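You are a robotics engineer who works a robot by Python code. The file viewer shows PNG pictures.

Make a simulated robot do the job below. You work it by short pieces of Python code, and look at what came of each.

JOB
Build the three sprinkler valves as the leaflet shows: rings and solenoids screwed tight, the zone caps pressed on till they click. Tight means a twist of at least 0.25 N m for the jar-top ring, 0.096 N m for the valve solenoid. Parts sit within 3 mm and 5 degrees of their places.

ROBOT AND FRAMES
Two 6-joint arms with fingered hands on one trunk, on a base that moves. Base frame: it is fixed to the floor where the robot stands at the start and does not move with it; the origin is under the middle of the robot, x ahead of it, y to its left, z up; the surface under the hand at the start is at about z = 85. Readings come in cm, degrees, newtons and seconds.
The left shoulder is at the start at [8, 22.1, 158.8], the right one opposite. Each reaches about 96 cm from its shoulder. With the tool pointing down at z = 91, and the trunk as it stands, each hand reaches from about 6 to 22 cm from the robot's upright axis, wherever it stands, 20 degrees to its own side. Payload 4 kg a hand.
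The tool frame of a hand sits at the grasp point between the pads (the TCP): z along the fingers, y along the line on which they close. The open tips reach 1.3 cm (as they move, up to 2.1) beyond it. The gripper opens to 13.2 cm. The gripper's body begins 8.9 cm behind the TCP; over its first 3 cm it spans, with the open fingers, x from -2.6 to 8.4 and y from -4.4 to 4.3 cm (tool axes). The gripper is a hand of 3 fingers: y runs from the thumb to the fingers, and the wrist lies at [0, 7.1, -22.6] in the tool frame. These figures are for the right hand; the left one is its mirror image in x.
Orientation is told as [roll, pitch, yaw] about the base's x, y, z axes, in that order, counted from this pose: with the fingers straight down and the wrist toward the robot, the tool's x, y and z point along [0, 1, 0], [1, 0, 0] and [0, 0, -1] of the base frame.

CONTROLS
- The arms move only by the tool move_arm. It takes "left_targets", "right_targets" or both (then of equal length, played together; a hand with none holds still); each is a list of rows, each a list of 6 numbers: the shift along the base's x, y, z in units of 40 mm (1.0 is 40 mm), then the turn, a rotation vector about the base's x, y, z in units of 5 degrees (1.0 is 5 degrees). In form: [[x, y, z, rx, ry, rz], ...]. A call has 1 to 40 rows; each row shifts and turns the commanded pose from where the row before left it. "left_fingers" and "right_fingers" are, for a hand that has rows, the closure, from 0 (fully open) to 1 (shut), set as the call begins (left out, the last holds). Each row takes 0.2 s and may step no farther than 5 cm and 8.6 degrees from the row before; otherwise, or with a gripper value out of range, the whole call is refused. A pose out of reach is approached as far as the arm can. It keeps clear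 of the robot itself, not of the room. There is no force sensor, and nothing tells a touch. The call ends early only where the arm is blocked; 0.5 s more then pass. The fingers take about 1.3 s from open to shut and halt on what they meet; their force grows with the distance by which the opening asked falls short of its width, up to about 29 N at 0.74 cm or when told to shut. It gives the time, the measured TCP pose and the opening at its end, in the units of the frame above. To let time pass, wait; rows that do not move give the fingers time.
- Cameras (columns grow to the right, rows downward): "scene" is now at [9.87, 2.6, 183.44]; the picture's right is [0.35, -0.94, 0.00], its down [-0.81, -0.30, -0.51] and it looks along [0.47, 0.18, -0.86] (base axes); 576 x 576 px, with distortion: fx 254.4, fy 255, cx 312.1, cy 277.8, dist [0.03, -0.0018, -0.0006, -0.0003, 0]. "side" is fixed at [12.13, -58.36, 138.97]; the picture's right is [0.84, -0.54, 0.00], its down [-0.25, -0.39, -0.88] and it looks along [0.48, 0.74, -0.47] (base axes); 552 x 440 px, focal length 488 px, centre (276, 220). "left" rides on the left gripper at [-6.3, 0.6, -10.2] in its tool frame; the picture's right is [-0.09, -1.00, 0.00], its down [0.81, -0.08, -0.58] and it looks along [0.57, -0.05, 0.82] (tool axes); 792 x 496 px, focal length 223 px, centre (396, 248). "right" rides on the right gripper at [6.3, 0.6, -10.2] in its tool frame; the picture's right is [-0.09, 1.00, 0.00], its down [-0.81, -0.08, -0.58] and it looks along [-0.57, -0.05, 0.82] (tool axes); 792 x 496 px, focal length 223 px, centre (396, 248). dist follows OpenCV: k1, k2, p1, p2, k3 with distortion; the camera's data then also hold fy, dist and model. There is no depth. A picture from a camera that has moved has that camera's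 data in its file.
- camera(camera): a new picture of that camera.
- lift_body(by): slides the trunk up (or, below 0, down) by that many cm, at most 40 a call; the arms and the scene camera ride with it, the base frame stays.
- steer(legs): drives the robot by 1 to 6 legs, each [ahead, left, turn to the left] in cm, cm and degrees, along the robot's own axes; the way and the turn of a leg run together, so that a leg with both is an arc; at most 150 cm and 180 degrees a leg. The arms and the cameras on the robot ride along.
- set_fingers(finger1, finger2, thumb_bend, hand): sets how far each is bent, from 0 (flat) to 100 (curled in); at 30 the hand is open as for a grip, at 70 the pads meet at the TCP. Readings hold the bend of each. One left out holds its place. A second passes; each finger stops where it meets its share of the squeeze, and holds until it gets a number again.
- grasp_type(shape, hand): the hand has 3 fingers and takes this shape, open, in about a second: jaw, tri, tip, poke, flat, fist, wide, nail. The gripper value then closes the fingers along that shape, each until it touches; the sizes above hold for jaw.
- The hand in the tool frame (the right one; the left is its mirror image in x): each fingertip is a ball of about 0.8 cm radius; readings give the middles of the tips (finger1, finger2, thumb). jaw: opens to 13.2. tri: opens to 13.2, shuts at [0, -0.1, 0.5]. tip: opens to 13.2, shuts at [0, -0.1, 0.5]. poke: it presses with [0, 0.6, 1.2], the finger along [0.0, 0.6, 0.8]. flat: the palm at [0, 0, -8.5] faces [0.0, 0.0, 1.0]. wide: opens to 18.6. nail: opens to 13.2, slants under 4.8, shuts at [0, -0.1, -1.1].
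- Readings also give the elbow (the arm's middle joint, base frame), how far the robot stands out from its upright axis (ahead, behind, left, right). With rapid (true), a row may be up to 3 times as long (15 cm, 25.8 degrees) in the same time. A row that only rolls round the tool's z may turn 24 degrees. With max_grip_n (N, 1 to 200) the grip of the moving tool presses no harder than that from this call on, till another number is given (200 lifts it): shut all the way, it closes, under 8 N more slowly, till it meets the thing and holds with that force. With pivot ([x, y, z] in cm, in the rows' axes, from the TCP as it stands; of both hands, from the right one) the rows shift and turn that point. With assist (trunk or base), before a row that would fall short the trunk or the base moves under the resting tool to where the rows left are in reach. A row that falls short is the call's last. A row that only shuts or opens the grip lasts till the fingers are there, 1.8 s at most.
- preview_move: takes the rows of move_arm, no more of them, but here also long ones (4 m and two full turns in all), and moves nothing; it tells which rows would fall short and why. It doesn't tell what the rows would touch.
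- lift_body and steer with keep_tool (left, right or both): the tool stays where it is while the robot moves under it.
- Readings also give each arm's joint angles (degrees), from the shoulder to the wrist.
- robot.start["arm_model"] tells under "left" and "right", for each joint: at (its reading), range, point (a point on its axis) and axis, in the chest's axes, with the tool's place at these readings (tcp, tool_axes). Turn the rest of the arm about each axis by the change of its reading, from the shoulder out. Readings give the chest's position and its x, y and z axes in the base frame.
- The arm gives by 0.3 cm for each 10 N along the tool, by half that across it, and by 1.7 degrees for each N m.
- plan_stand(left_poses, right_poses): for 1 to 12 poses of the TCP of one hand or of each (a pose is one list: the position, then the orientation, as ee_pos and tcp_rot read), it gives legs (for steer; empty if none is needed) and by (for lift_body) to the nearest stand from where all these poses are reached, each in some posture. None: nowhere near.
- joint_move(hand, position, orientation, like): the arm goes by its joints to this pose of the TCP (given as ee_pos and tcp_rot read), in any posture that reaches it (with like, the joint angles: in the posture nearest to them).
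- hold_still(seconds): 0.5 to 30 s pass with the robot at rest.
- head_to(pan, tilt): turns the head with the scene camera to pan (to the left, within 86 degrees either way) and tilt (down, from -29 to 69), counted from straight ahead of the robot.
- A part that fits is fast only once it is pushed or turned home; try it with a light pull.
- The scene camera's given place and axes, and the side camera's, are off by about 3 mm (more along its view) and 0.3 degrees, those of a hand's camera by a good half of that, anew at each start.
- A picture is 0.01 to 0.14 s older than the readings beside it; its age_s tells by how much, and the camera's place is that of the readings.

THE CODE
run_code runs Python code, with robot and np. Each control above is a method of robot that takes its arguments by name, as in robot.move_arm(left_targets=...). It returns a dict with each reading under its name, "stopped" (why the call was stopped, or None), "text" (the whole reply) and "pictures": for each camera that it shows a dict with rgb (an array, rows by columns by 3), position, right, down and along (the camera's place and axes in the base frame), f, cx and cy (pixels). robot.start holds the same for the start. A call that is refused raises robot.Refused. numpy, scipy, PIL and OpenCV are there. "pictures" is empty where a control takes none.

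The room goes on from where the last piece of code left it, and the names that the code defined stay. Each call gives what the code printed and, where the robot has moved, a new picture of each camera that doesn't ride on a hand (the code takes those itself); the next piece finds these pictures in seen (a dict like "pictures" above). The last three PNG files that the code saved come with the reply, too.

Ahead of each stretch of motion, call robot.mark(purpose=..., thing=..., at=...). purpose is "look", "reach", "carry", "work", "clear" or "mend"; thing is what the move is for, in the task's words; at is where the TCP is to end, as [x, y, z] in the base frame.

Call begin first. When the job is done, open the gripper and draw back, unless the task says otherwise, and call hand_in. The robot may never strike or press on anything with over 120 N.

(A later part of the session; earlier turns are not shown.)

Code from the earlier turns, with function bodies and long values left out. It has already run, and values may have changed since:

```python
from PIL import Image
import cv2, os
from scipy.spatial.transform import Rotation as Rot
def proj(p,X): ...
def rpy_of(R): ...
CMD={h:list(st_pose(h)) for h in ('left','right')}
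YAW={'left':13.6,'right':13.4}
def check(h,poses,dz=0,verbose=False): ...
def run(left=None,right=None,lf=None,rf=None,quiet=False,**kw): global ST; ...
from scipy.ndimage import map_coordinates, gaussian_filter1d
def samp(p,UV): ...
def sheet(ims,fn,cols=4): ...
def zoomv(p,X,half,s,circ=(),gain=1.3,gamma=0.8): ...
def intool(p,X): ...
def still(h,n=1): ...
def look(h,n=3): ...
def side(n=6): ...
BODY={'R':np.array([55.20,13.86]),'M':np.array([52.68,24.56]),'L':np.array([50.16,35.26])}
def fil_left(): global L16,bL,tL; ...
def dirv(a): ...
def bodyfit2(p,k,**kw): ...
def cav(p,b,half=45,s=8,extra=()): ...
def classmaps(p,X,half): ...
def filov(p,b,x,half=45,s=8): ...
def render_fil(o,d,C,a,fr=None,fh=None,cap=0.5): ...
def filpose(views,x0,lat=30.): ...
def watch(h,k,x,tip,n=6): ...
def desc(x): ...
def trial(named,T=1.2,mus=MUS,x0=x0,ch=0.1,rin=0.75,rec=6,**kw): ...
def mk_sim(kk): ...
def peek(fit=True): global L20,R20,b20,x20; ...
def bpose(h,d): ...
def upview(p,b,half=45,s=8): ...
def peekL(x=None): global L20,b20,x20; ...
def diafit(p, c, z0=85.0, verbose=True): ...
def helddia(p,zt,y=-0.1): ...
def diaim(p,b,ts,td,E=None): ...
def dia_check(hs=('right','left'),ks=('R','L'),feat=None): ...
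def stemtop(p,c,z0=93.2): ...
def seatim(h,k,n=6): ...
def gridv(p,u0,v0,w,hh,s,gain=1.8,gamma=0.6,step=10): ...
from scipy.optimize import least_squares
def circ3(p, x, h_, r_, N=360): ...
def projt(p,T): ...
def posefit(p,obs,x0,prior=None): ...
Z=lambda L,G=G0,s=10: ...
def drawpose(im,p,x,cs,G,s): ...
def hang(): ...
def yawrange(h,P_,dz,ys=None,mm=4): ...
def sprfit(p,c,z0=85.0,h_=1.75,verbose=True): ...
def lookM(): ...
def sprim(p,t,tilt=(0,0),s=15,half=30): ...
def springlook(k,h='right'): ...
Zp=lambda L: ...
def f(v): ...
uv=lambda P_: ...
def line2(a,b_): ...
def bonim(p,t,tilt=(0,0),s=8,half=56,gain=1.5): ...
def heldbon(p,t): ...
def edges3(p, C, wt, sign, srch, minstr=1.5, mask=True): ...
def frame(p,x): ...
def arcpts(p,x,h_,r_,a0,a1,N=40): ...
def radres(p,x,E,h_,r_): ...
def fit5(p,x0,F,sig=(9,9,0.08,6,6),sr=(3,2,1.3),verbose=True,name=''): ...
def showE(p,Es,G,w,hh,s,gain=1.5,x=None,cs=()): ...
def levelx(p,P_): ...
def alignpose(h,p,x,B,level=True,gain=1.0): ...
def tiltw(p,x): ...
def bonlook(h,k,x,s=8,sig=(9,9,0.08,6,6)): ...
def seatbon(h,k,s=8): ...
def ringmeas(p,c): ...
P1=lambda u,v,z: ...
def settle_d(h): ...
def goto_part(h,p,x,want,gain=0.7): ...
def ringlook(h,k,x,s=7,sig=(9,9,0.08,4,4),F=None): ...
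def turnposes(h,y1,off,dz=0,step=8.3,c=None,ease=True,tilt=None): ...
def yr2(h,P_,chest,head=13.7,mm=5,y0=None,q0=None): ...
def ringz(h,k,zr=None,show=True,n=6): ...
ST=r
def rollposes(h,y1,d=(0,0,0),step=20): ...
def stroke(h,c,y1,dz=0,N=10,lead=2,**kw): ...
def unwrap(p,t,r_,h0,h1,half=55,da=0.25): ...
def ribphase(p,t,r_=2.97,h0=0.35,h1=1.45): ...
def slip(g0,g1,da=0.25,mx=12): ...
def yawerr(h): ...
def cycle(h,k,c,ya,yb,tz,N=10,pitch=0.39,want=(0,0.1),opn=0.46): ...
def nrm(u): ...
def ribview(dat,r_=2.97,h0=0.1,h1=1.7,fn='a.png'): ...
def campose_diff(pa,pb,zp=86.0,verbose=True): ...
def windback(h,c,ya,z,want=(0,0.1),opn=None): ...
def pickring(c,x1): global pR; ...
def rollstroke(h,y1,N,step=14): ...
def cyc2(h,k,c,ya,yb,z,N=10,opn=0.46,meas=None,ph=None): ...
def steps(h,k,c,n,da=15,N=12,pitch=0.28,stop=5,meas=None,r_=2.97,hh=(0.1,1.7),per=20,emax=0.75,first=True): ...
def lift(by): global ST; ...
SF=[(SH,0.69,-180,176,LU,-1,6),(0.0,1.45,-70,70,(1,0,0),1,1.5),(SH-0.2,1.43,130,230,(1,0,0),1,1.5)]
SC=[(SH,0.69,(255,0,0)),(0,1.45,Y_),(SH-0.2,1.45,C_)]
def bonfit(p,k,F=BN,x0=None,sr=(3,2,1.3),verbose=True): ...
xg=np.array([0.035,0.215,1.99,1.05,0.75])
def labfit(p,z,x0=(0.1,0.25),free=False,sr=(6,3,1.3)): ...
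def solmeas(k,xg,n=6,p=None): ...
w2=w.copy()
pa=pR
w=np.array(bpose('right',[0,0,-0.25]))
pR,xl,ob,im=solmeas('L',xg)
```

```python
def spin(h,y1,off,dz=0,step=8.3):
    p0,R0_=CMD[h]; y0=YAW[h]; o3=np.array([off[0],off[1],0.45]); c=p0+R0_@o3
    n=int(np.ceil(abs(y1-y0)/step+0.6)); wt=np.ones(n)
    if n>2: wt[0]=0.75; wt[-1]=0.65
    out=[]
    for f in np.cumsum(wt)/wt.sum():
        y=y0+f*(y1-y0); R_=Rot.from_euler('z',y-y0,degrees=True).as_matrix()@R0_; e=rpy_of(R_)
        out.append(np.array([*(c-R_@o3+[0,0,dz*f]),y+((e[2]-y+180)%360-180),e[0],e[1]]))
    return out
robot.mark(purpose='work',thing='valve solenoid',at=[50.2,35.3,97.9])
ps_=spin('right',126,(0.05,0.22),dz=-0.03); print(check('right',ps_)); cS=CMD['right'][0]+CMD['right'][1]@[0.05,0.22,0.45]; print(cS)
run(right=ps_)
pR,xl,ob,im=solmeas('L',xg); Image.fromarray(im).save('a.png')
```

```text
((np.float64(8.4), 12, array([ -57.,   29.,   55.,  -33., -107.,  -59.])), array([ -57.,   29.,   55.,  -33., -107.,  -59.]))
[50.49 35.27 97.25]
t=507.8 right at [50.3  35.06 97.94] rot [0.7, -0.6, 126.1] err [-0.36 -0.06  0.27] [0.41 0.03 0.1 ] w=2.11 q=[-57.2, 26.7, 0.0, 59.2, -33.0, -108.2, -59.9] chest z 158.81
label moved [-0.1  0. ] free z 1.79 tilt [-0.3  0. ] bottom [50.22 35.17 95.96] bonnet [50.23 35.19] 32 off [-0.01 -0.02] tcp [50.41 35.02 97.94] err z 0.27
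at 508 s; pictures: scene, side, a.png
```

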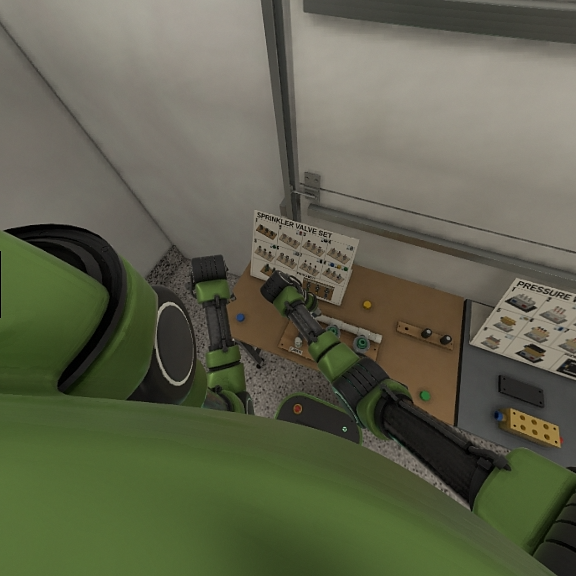

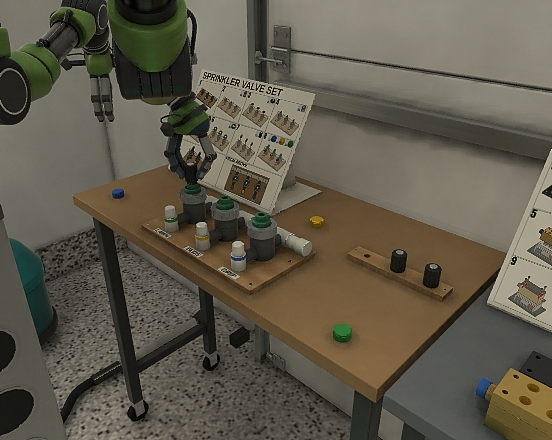

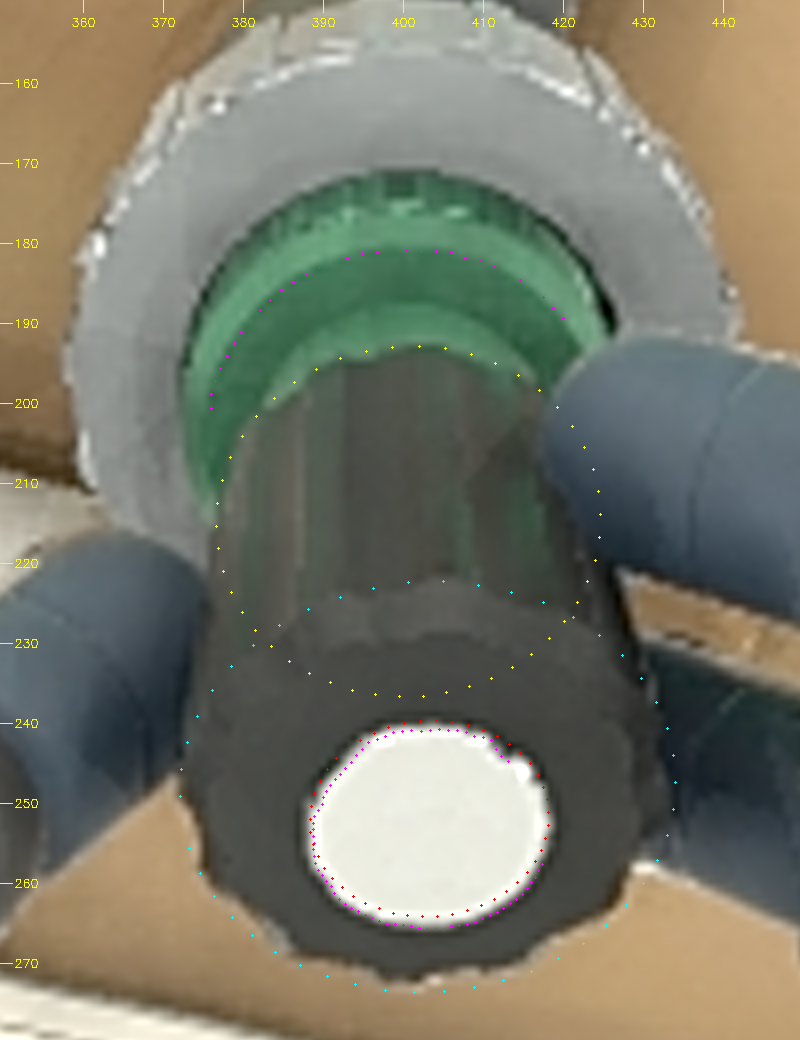

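```python
def solz(h,k,n=6,p=None,z0=None):
    p=p or look(h,n); xb,Eb=bonfit(p,k,sr=(5,3,2,1.3),verbose=False); ob=frame(p,xb)[0]; best=None
    for z in np.arange(95.1,96.3,0.25):
        x,E=fit5(p,levelx(p,[ob[0],ob[1],z]),SF[:1],sig=(9,9,0.002,.01,.01),sr=(5,2,1.3),verbose=False)
        sc=len(E[0])-100*abs(np.median(radres(p,x,E[0],3.83,0.69))) if len(E[0]) else -9
        if best is None or sc>best[0]: best=(sc,x,E)
        if len(E[0])>60: break
    _,x,E=best; o,a,_,_=frame(p,x); c=np.array(p['position']); d=o+3.83*a-c
    s=((ob[:2]-c[:2])@d[:2])/(d[:2]@d[:2]); top=c+s*d; z=top[2]-3.83; lat=np.cross(np.r_[d[:2]/np.linalg.norm(d[:2]),0],np.r_[top[:2]-ob[:2],0])[2]
    t=intool(p,[ob[0],ob[1],z]); xs=levelx(p,[ob[0],ob[1],z])
    print(f'axis {ob[:2].round(2)} ({len(Eb[0])}) body bottom z {z:.3f} sideways {lat:.3f} ({len(E[0])}) in tool {t.round(2)}')
    return p,t,z,showE(p,E+Eb,(350,150),100,130,7,x=xs,cs=SC,gain=2.0)
pa=pR; _=solz('right','L',p=pR)
run(right=still('right',2),rf=0.74)
pR,t,z,im=solz('right','L'); Image.fromarray(im).save('a.png'); campose_diff(pa,pR); print(pR['tipsnow'])
```

```text
axis [50.23 35.19] (32) body bottom z 96.043 sideways 0.002 (73) in tool [0.02 0.23 1.9 ]
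t=509.2 right at [50.25 35.06 97.67] rot [1.0, -0.5, 125.9] err [-0.41 -0.06  0.  ] [ 0.15  0.22 -0.1 ] w=3.4 q=[-57.2, 26.8, 0.0, 58.8, -32.8, -108.1, -59.7] chest z 158.81
axis [50.24 35.27] (37) body bottom z 95.986 sideways 0.001 (87) in tool [-0.03  0.28  1.69]
hand turned [-0.16  0.15 -0.21] moved [-0.05 -0.04 -0.15] 350 pts, med res 0.146
[[1.12, 2.5, 0.45], [-1.31, 2.54, 0.53], [-0.03, -2.65, 0.41]]
at 509 s; pictures: scene, side, a.png
```

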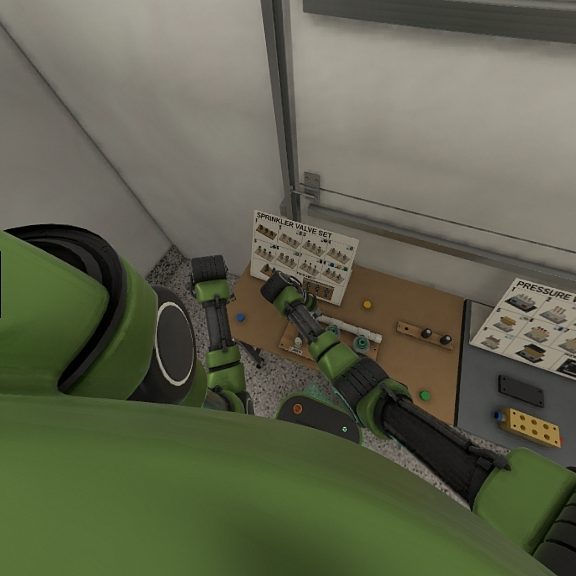

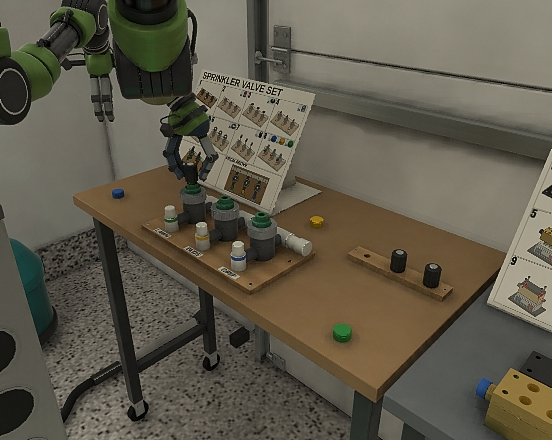

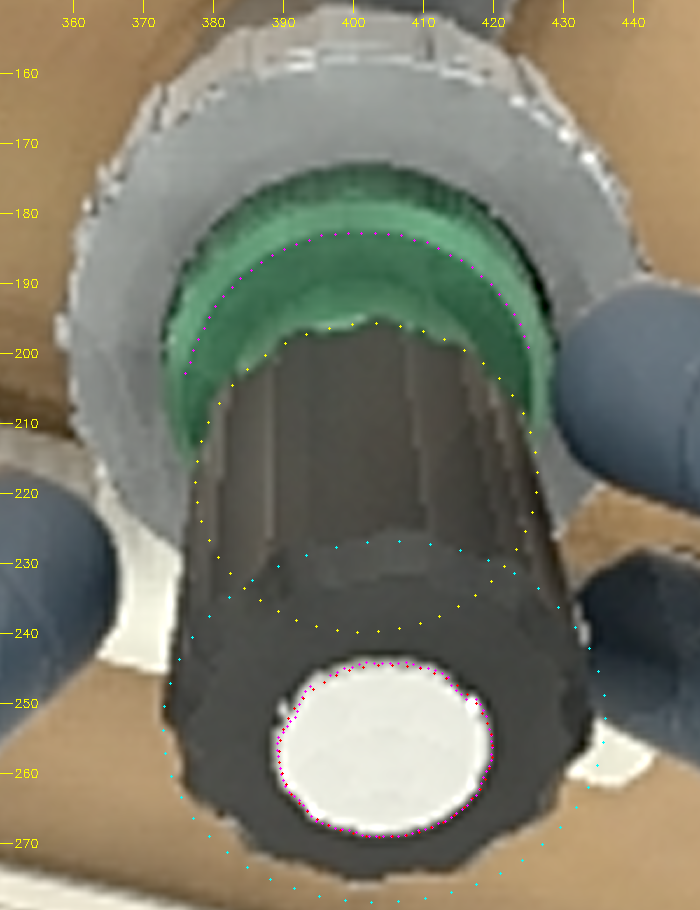

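```python
def flute(p,t,show=False):
    """phase of the 14 flutes in the tool frame, from the far outline of the top"""
    a=np.radians(np.arange(122,238.1,1.0)); rs=np.arange(1.1,1.7,0.01); sg=1 if p['hand']=='right' else -1
    T=np.stack([t[0]+sg*rs[None]*np.cos(a)[:,None],t[1]+rs[None]*np.sin(a)[:,None],np.full((len(a),len(rs)),t[2]-3.63)],-1)
    I=samp(p,projt(p,T.reshape(-1,3)).reshape(len(a),len(rs),2)).mean(2); I=np.log(I+5)
    g=gaussian_filter1d(I,3,axis=1,order=1,mode='nearest'); k=g[:,5:-5].argmax(1)+5; r_=rs[k]; w=np.clip(g.max(1),0,0.04)
    A=np.c_[np.ones(len(a)),np.cos(a),np.sin(a),np.cos(2*a),np.cos(14*a),np.sin(14*a)]
    s=least_squares(lambda v:(A@v-r_)*w/w.max(),np.r_[1.35,np.zeros(5)],loss='soft_l1',f_scale=0.015).x
    return np.degrees(np.arctan2(s[5],s[4]))/14,np.hypot(s[4],s[5])
PER=360/14
def dph(a,b,c=0): return (b-a-c+PER/2)%PER-PER/2+c
def scyc(k,c,ya,yb,z,N=8,opn=0.66):
    h='right'; windback(h,c,ya,z,want=(0,0.02),opn=opn)
    p0,t0,z0,im0=solz(h,k,n=3); assert np.abs(t0[:2]).max()<0.4 and not ST['stopped']
    rollstroke(h,yb,N)
    p1,t1,z1,im1=solz(h,k,n=3); f0=flute(p0,t0); f1=flute(p1,t1)
    print(f'== t={ST["time_s"]} z {z0:.3f} -> {z1:.3f}; slip {dph(f0[0],f1[0]):.1f} (amp {f0[1]:.3f} {f1[1]:.3f}); yaw err {yawerr(h)}; w {ST[h+"_gripper_width"]} q {ST[h+"_joint angles"]}')
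    return (p0,t0,z0,p1,t1,z1),[im0,im1],dph(f0[0],f1[0])
print(flute(pR,t),flute(pa,solz('right','L',p=pa)[1]))
cS=np.array([50.47,35.34])
res,ims,s_=scyc('L',cS,231,124,97.6); sheet(ims,'a.png',2)
```

```text
axis [50.23 35.19] (32) body bottom z 96.043 sideways 0.002 (73) in tool [0.02 0.23 1.9 ]
(np.float64(10.200488934885438), np.float64(0.004383934166778615)) (np.float64(7.875201427167225), np.float64(0.01604187944436518))
axis [50.2  35.17] (37) body bottom z 96.055 sideways -0.001 (88) in tool [-0.04  0.07  1.59]
axis [50.14 35.2 ] (30) body bottom z 95.857 sideways -0.013 (74) in tool [0.   0.08 1.58]
== t=515.1 z 96.055 -> 95.857; slip -6.6 (amp 0.014 0.029); yaw err -0.2; w 2.21 q [-57.6, 27.3, 0.0, 57.5, -32.5, -108.7, -56.8]
at 515 s; pictures: scene, side, a.png
```

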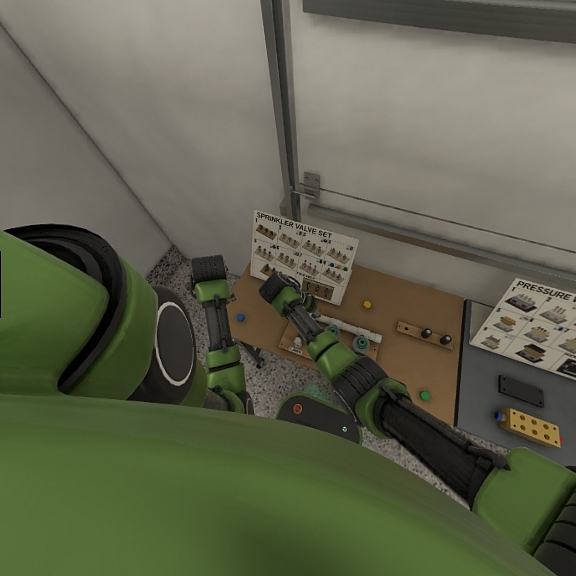

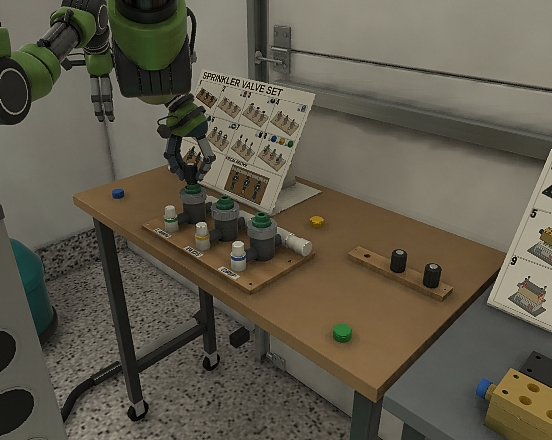

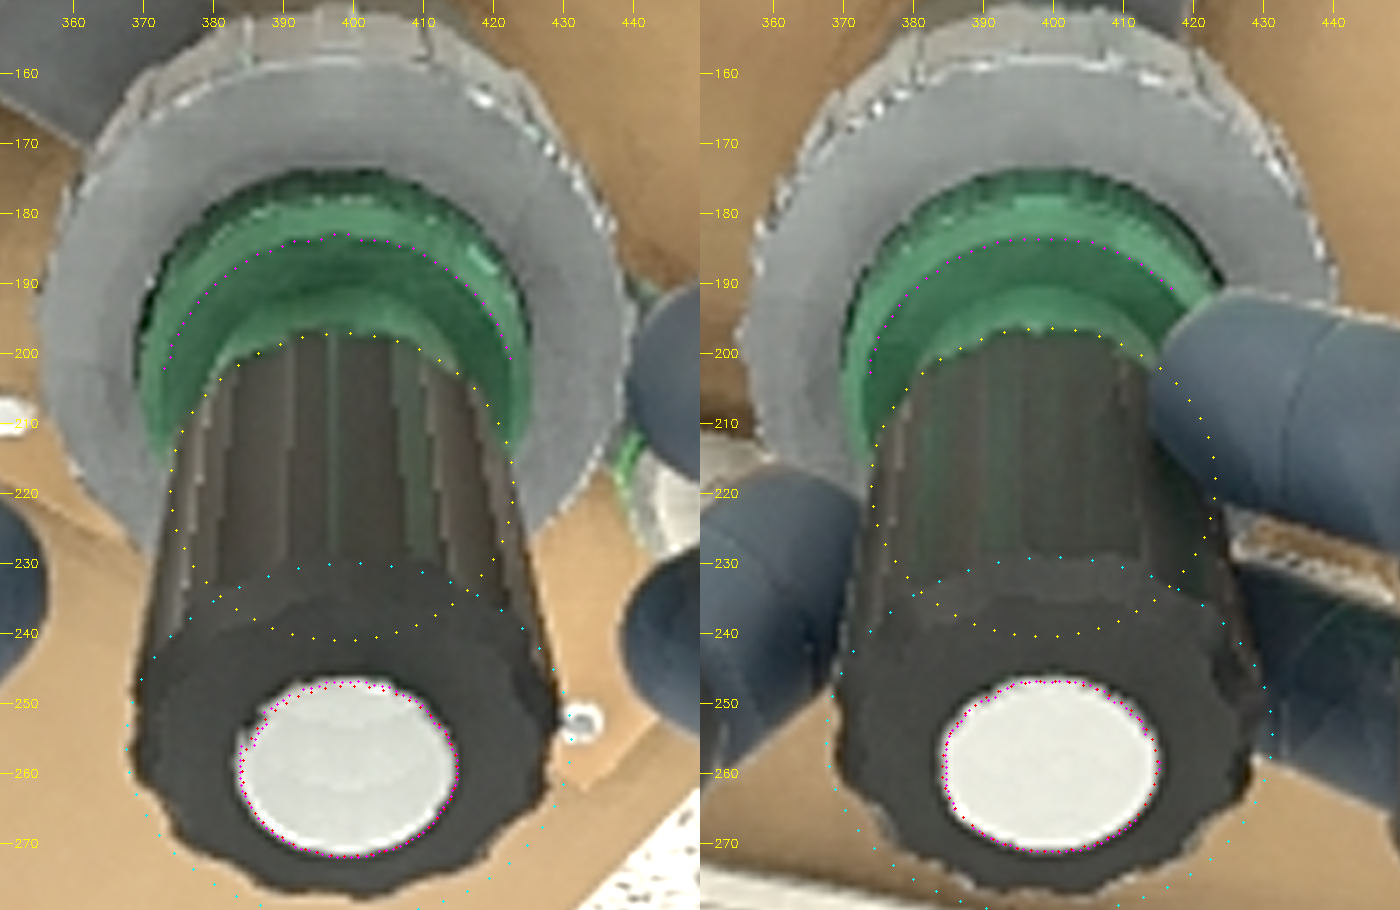

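```python
def outline(p,t,hh=3.8,a0=100,a1=260):
    a=np.radians(np.arange(a0,a1+.1,0.5)); rs=np.arange(1.0,1.6,0.005); sg=1 if p['hand']=='right' else -1
    T=np.stack([t[0]+sg*rs[None]*np.cos(a)[:,None],t[1]+rs[None]*np.sin(a)[:,None],np.full((len(a),len(rs)),t[2]-hh)],-1)
    return a,rs,samp(p,projt(p,T.reshape(-1,3)).reshape(len(a),len(rs),2)).mean(2)
ims=[]
for p_,t_ in ((pa,solz('right','L',p=pa)[1]),(pR,t),res[:2],res[3:5]):
    a,rs,I=outline(p_,t_); ims.append(cv2.resize(np.clip(I.T*1.5,0,255).astype(np.uint8),None,fx=4,fy=2))
Image.fromarray(np.vstack(ims)).save('a.png')
```

```text
axis [50.23 35.19] (32) body bottom z 96.043 sideways 0.002 (73) in tool [0.02 0.23 1.9 ]
at 515 s; pictures: a.png
```

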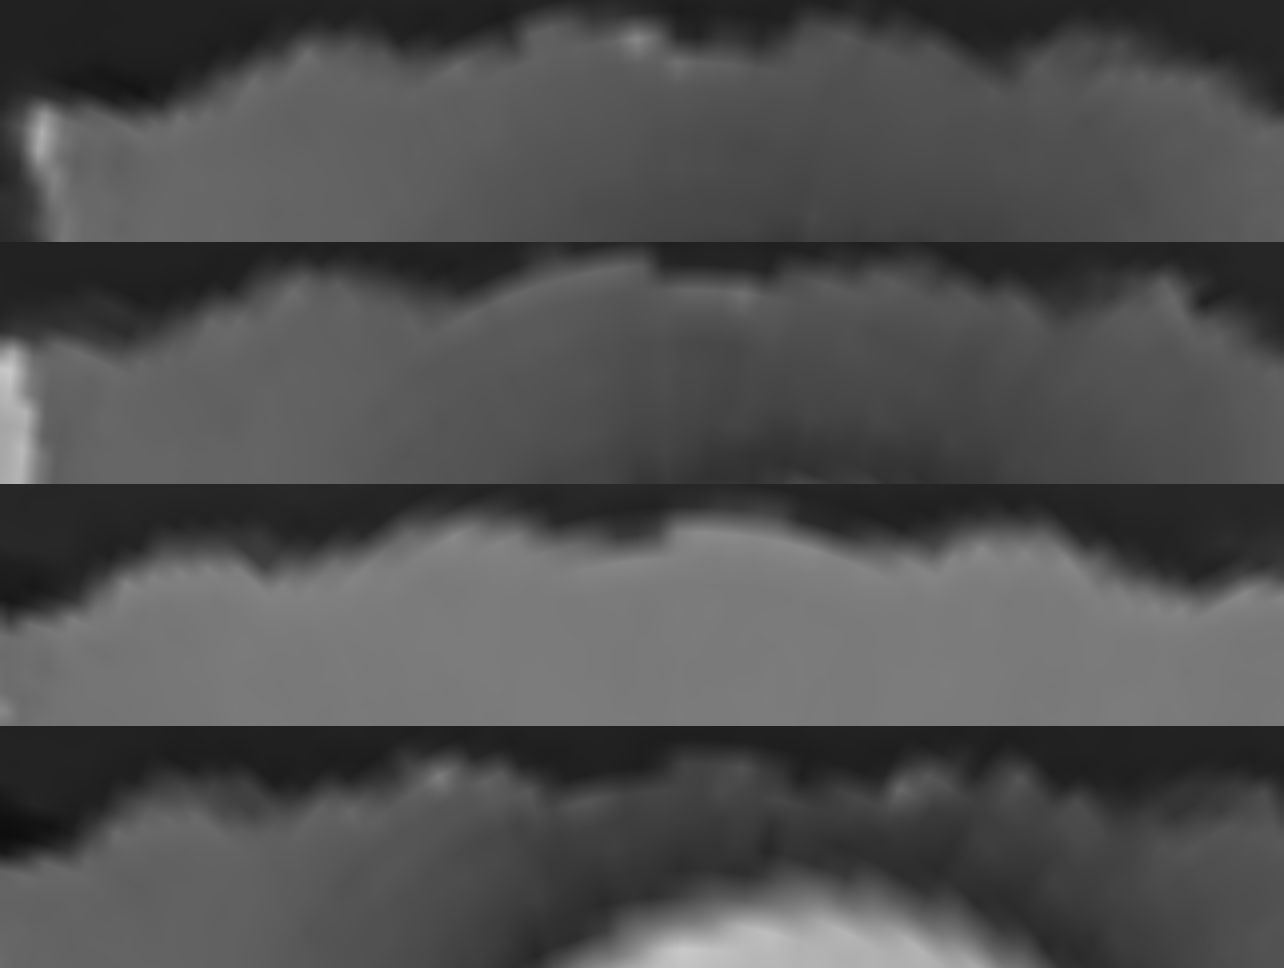

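```python
PER=36.
def flute(p,t):
    a=np.radians(np.arange(112,256.1,1.0)); rs=np.arange(0.9,1.5,0.01); sg=1 if p['hand']=='right' else -1
    T=np.stack([t[0]+sg*rs[None]*np.cos(a)[:,None],t[1]+rs[None]*np.sin(a)[:,None],np.full((len(a),len(rs)),t[2]-3.8)],-1)
    I=samp(p,projt(p,T.reshape(-1,3)).reshape(len(a),len(rs),2)).mean(2); I=np.log(I+5)
    g=gaussian_filter1d(I,3,axis=1,order=1,mode='nearest'); k=g[:,4:-4].argmax(1)+4; r_=rs[k]; w=np.clip(g.max(1),0,0.04)
    A=np.c_[np.ones(len(a)),np.cos(a),np.sin(a),np.cos(2*a),np.cos(10*a),np.sin(10*a)]
    s=least_squares(lambda v:(A@v-r_)*w/w.max(),np.r_[1.2,np.zeros(5)],loss='soft_l1',f_scale=0.02).x
    return round(float(np.degrees(np.arctan2(s[5],s[4]))/10),1),round(float(np.hypot(s[4],s[5])),3)
print(flute(pa,solz('right','L',p=pa)[1]),flute(pR,t),flute(*res[:2]),flute(*res[3:5]))
HIS={'L':[res]}; TURN={'L':100+107}
allims=[]
for i in range(2):
    res,ims,s_=scyc('L',cS,231,124,97.55-0.04*i); HIS['L'].append(res); TURN['L']+=107; allims+=ims
    if abs(s_)>6 or yawerr('right')>0.25: break
sheet([cv2.resize(x,None,fx=0.7,fy=0.7) for x in allims],'a.png',4)
```

```text
axis [50.23 35.19] (32) body bottom z 96.043 sideways 0.002 (73) in tool [0.02 0.23 1.9 ]
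(9.6, 0.038) (12.4, 0.042) (-5.9, 0.038) (-10.0, 0.026)
axis [50.16 35.26] (37) body bottom z 95.984 sideways -0.008 (66) in tool [-0.09  0.04  1.63]
axis [50.21 35.28] (30) body bottom z 95.939 sideways 0.005 (78) in tool [-0.11  0.13  1.72]
== t=521.4 z 95.984 -> 95.939; slip -0.8 (amp 0.040 0.037); yaw err 0.0; w 2.12 q [-57.7, 26.7, 0.0, 58.5, -32.9, -108.8, -56.7]
axis [50.23 35.33] (37) body bottom z 95.951 sideways -0.009 (61) in tool [-0.02  0.01  1.59]
axis [50.12 35.26] (30) body bottom z 95.924 sideways 0.024 (84) in tool [-0.05  0.07  1.7 ]
== t=528.1 z 95.951 -> 95.924; slip -2.0 (amp 0.046 0.031); yaw err 0.0; w 1.97 q [-57.5, 27.1, 0.0, 57.8, -32.4, -108.4, -56.9]
at 528 s; pictures: scene, side, a.png
```

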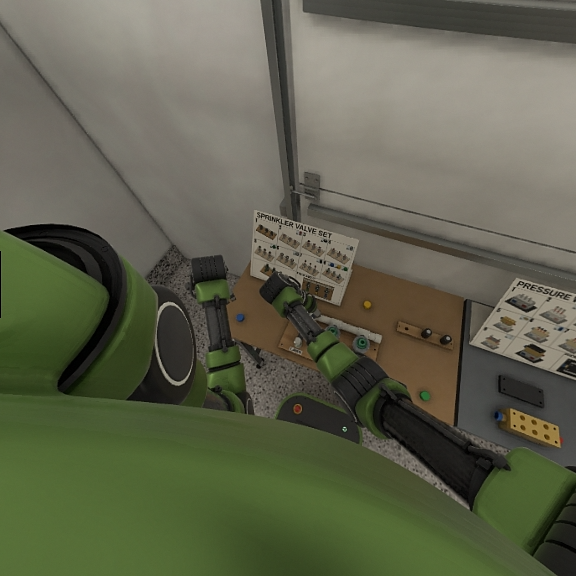

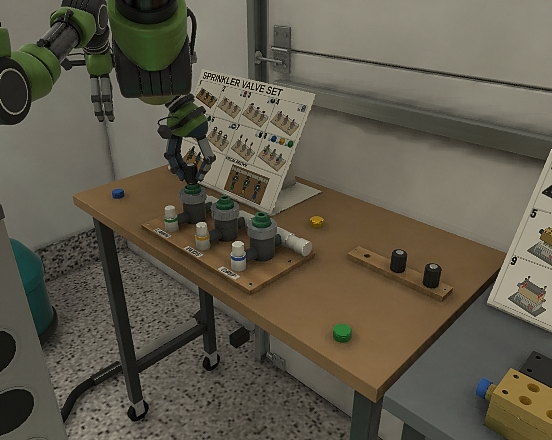

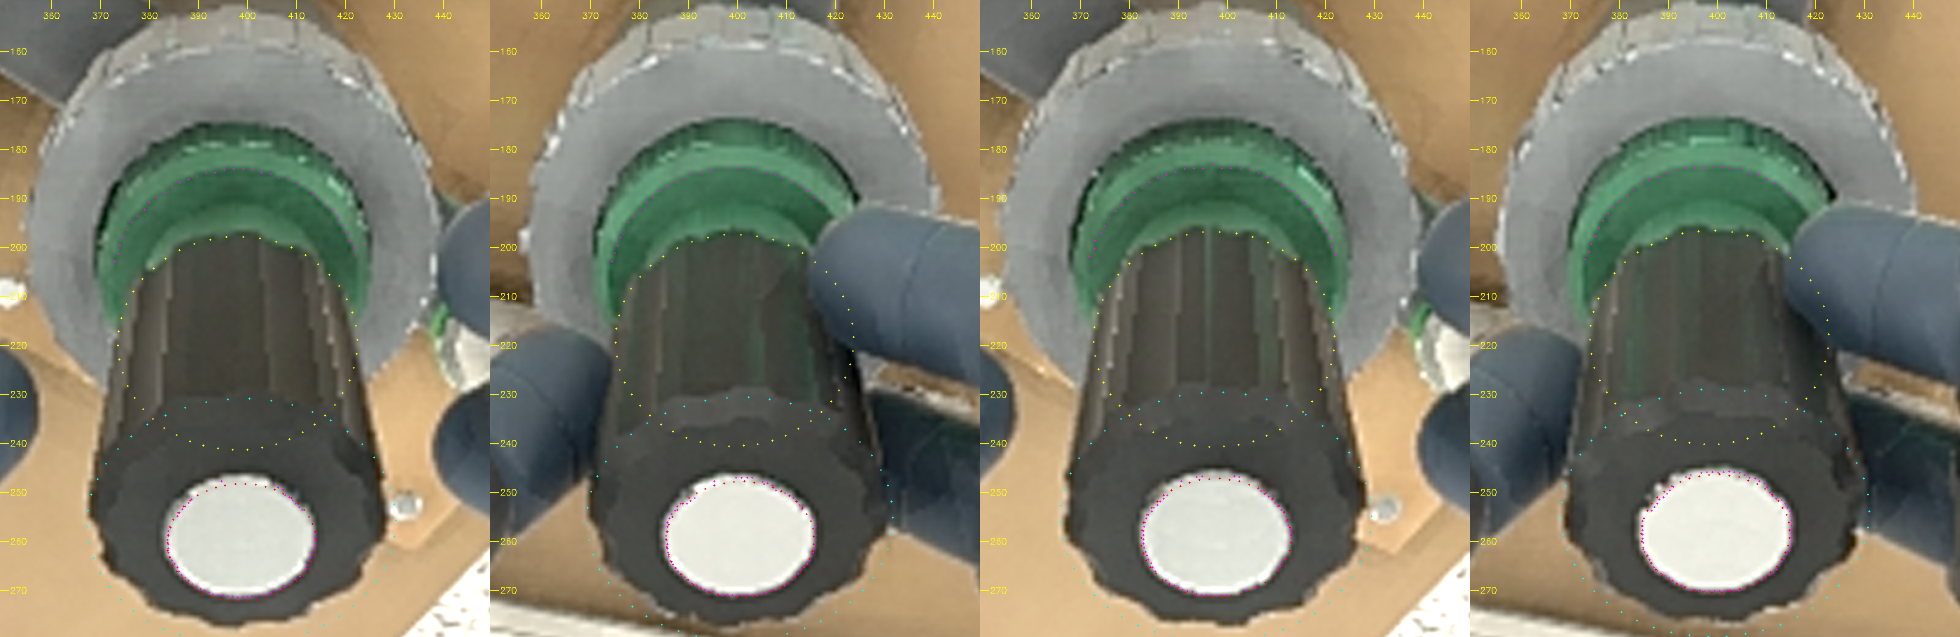

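```python
def sidelab(k,n=10,z=95.9):
    p=side(n); u,v=proj(p,[*BODY[k],z+3.83]); u0,v0=int(round(u)),int(round(v)); cr=p['fl'][v0-5:v0+6,u0-5:u0+6].mean(2)
    wgt=np.clip(cr-0.5*(cr.max()+np.percentile(cr,20)),0,None); yy,xx=np.mgrid[-5:6,-5:6]; uu=u0+(wgt*xx).sum()/wgt.sum(); vv=v0+(wgt*yy).sum()/wgt.sum()
    v1=proj(p,[*BODY[k],z+4.83])[1]; zz=z+(vv-v)/(v1-v); print(f'side: label at {uu:.2f},{vv:.2f} (du {uu-u:.2f}) -> body bottom z {zz:.3f}')
    return zz,zoomv(p,[*BODY[k],z+2],20,12,circ=[(BODY[k],zz+3.83,0.69,(255,0,0))],gain=1.8,gamma=0.7)
zz,ia=sidelab('L')
for ya,yb in ((234,119),(233,120)): print(check('right',[np.array([*cS,97.4,y,0,0]) for y in list(np.linspace(124,ya,8))+list(np.linspace(ya,yb,8))]))
Image.fromarray(ia).save('a.png')
```

```text
side: label at 190.28,163.82 (du -0.22) -> body bottom z 95.933
((np.float64(5.8), 15, array([ -57.,   29.,   54.,  -31., -109.,  -52.])), array([ -57.,   29.,   54.,  -31., -109.,  -52.]))
((np.float64(6.1), 15, array([ -57.,   29.,   54.,  -31., -109.,  -53.])), array([ -57.,   29.,   54.,  -31., -109.,  -53.]))
at 528 s; pictures: a.png
```

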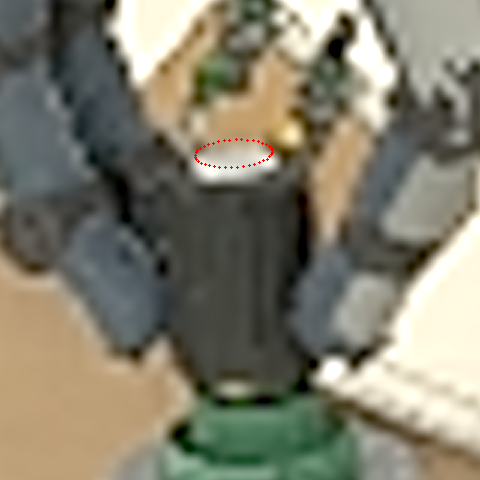

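```python
def sidelab(k,n=10,z=95.6,show=True):
    p=side(n); u,v=proj(p,[*BODY[k],z+3.83]); vs=np.arange(-3,8,0.05)
    pr=samp(p,np.stack([np.broadcast_to(u+np.array([-1,0,1.])[:,None],(3,len(vs))),np.broadcast_to(v+vs,(3,len(vs)))],-1))[...,2].mean(0)
    i=np.argmax(pr); lo=pr[i:].min(); j=i+np.argmax(pr[i:]<0.5*(pr[i]+lo)); v1=proj(p,[*BODY[k],z+4.83])[1]
    d=np.array(p['position'])[:2]-BODY[k]; d/=np.linalg.norm(d); vn=proj(p,[*(BODY[k]+0.69*d),z+3.83])[1]; zz=z+(v+vs[j]-vn)/(v1-v); print(f'side: label near edge v {v+vs[j]:.2f} -> body bottom z {zz:.3f}')
    return zz,zoomv(p,[*BODY[k],z+2],20,12,gain=1.8,gamma=0.7)
zz,ia=sidelab('L'); sims=[ia]; allims=[]
for i in range(3):
    res,ims,s_=scyc('L',cS,234,117,97.45-0.04*i); HIS['L'].append(res); TURN['L']+=117; allims+=ims; zz,ia=sidelab('L'); sims.append(ia)
    if abs(s_)>5 or yawerr('right')>0.25: break
sheet([cv2.resize(x,None,fx=0.45,fy=0.45) for x in allims],'a.png',6); sheet(sims,'b.png',4); print(TURN)
```

```text
side: label near edge v 166.05 -> body bottom z 95.684
axis [50.2  35.29] (37) body bottom z 95.851 sideways 0.013 (78) in tool [0.   0.03 1.66]
axis [50.11 35.18] (30) body bottom z 95.870 sideways 0.021 (73) in tool [-0.07  0.07  1.69]
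== t=534.6 z 95.851 -> 95.870; slip 12.0 (amp 0.033 0.022); yaw err -0.2; w 2.22 q [-57.1, 28.3, 0.0, 55.7, -29.9, -111.0, -50.2]
side: label near edge v 166.20 -> body bottom z 95.650
{'L': 538}
at 535 s; pictures: scene, side, a.png, b.png
```

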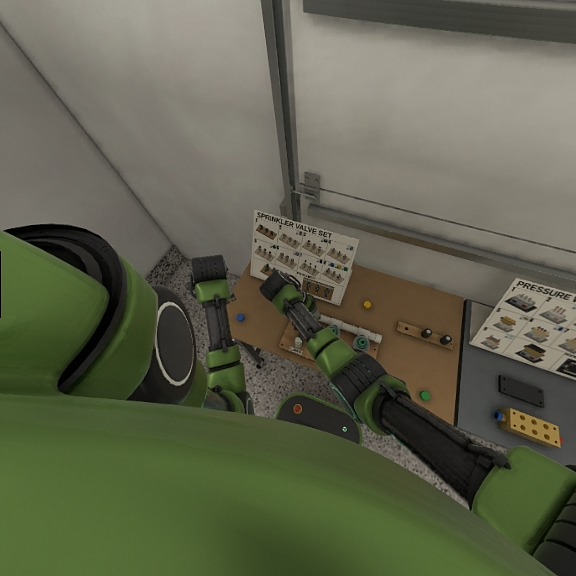

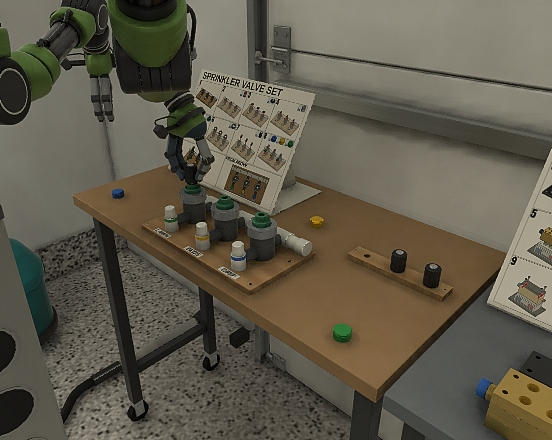

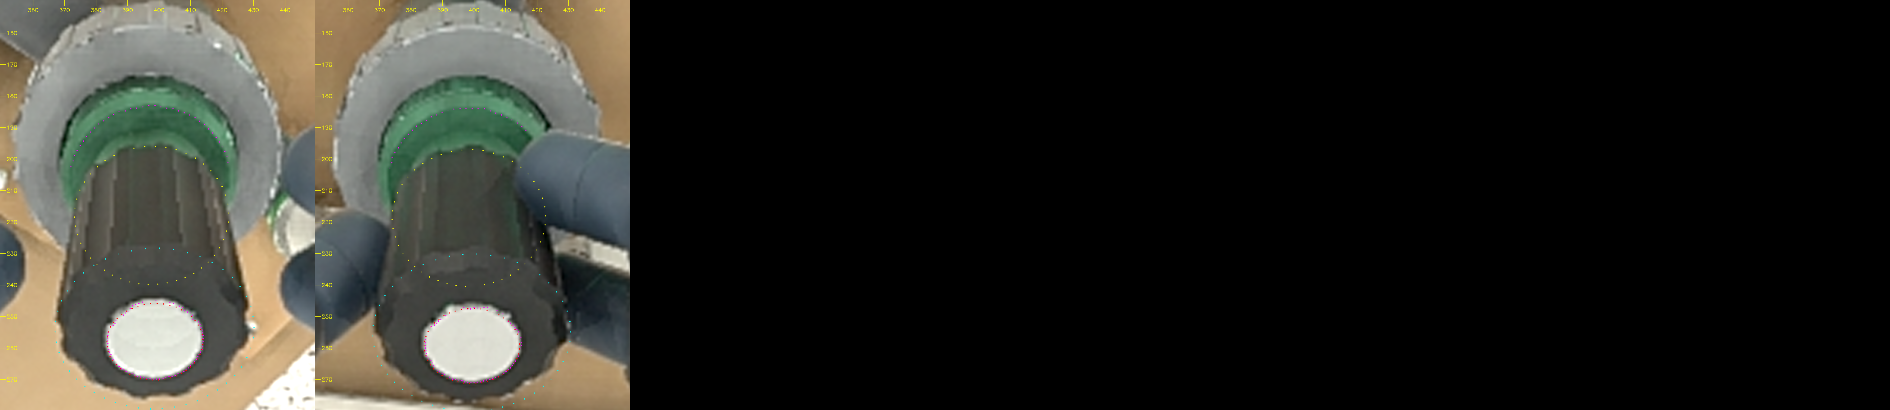

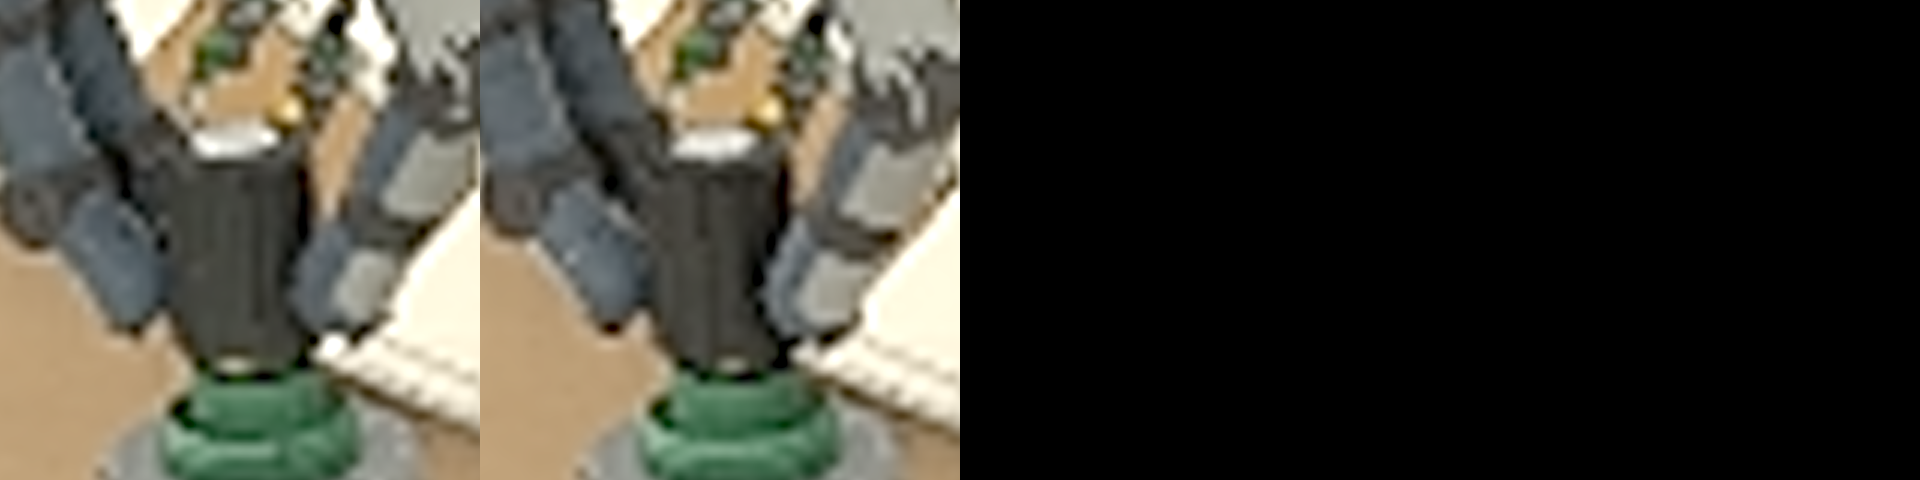

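```python
def showout(lst,fn='a.png'):
    ims=[]
    for p_,t_ in lst:
        a,rs,I=outline(p_,t_); im=cv2.cvtColor(cv2.resize(np.clip(I.T[:90]*1.5,0,255).astype(np.uint8),None,fx=4,fy=1.5),cv2.COLOR_GRAY2RGB); f=flute(p_,t_)
        for aa in np.arange(f[0]+36*2,270,36):
            x=int((aa-100)*8); cv2.line(im,(x,100),(x,134),(255,0,0),2)
        cv2.putText(im,str(f),(5,125),0,0.7,(255,255,0),2); ims.append(im)
    Image.fromarray(np.vstack(ims)).save(fn)
showout([x for r_ in HIS['L'] for x in (r_[:2],r_[3:5])])
p=look('right',8); _,t_,z_,im=solz('right','L',p=p); print(flute(p,t_)); Image.fromarray(np.hstack([gridv(res[0],355,180,90,110,10,gain=2.5,gamma=0.8),gridv(p,355,180,90,110,10,gain=2.5,gamma=0.8)])).save('b.png')
```

```text
axis [50.11 35.19] (30) body bottom z 95.870 sideways 0.022 (72) in tool [-0.07  0.07  1.69]
(-6.6, 0.025)
at 535 s; pictures: a.png, b.png
```

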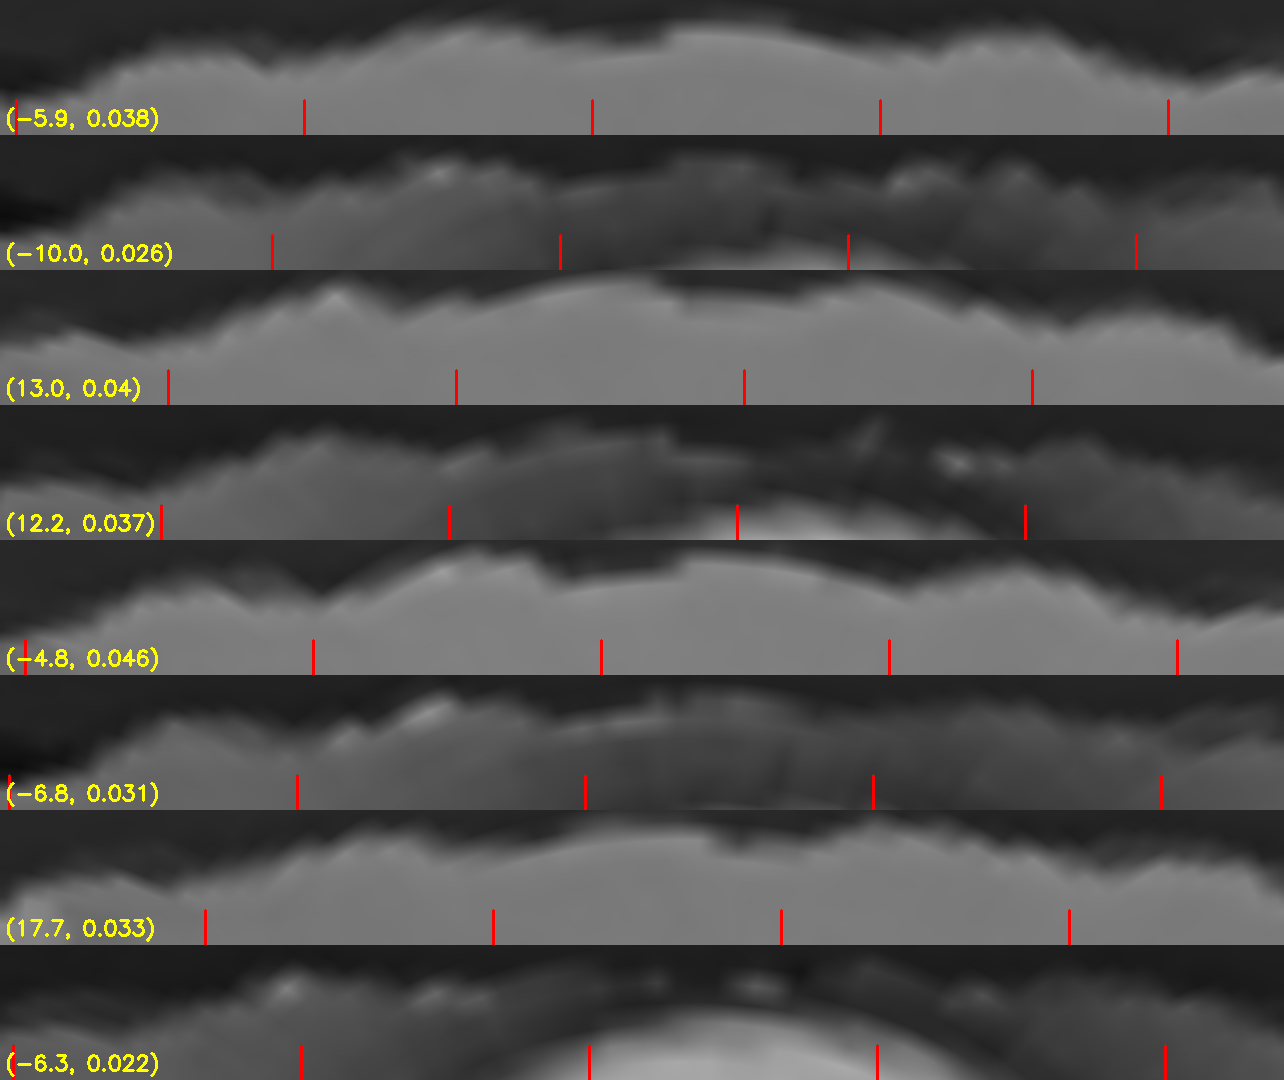

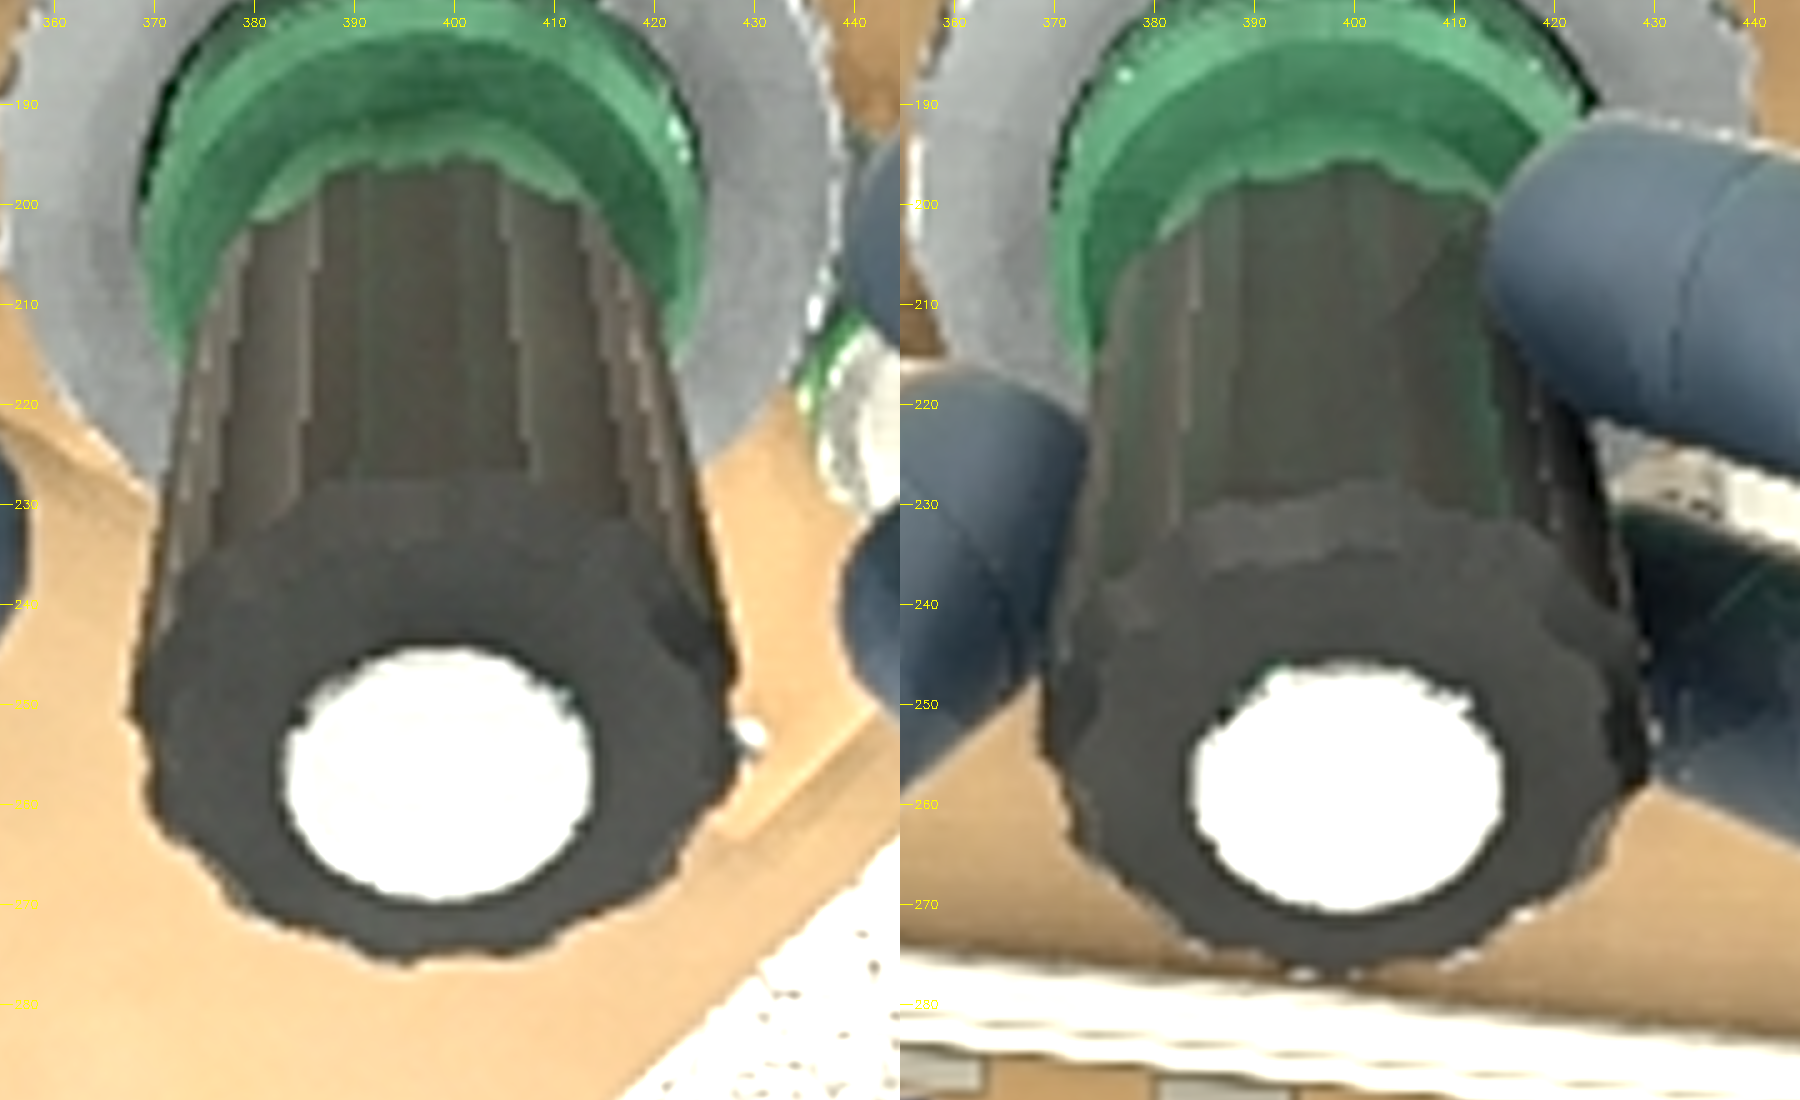

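```python
PER=30.
def ring_r(p,t,hh,a,rs,ch):
    sg=1 if p['hand']=='right' else -1
    T=np.stack([t[0]+sg*rs[None]*np.cos(a)[:,None],t[1]+rs[None]*np.sin(a)[:,None],np.full((len(a),len(rs)),t[2]-hh)],-1)
    I=samp(p,projt(p,T.reshape(-1,3)).reshape(len(a),len(rs),2))@np.array(ch,float)
    I=I-np.median(I[:,:5]); I=np.clip(I,-5,0.8*np.percentile(I[:,-12:],25))
    g=gaussian_filter1d(I,3,axis=1,order=1,mode='nearest'); k=g[:,4:-4].argmax(1)+4; return rs[k],np.clip(g.max(1)/np.median(g.max(1)),0,1)
def harm(a,r_,w,n=12):
    A=np.c_[np.ones(len(a)),np.cos(a),np.sin(a),np.cos(n*a),np.sin(n*a)]
    s=least_squares(lambda v:np.r_[(A@v-r_)*w,0.05*v[1:3]],np.r_[np.median(r_),np.zeros(4)],loss='soft_l1',f_scale=0.02).x
    return s[3]+1j*s[4],s[0]+s[1]*np.cos(a.mean())
def flute(p,t,full=False):
    a=np.radians(np.arange(112,256.1,1.0)); c1,r1=harm(a,*ring_r(p,t,3.5,a,np.arange(1.08,1.55,0.01),(1,0,0)))
    a=np.radians(np.arange(-58,34.1,1.0)); c2,r2=harm(a,*ring_r(p,t,0.0,a,np.arange(1.2,1.65,0.01),(-1,1,0)))
    ph=lambda c:round(float(np.degrees(np.angle(c))/12),1)
    if full: return ph(c1),round(abs(c1),3),round(r1,2),ph(c2),round(abs(c2),3),round(r2,2)
    return ph(c1+c2),round(abs(c1+c2)/2,3)
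for r_ in HIS['L']: print(np.array(flute(*r_[:2],True)),np.array(flute(*r_[3:5],True)),'slip',round(dph(flute(*r_[:2])[0],flute(*r_[3:5])[0]),1))
```

```text
[-4.1   0.04  1.37 -3.8   0.03  1.42] [-6.5   0.04  1.36 -6.9   0.04  1.38] slip -2.8
[11.2   0.04  1.32 10.9   0.04  1.44] [9.3  0.03 1.35 9.3  0.04 1.42] slip -1.7
[-3.2   0.04  1.34 -3.3   0.03  1.44] [-5.3   0.04  1.35 -3.8   0.04  1.43] slip -1.3
[-14.9    0.04   1.34 -13.7    0.04   1.43] [9.4  0.03 1.35 9.7  0.04 1.44] slip -6.1
at 535 s; pictures: none, as the robot has not moved
```

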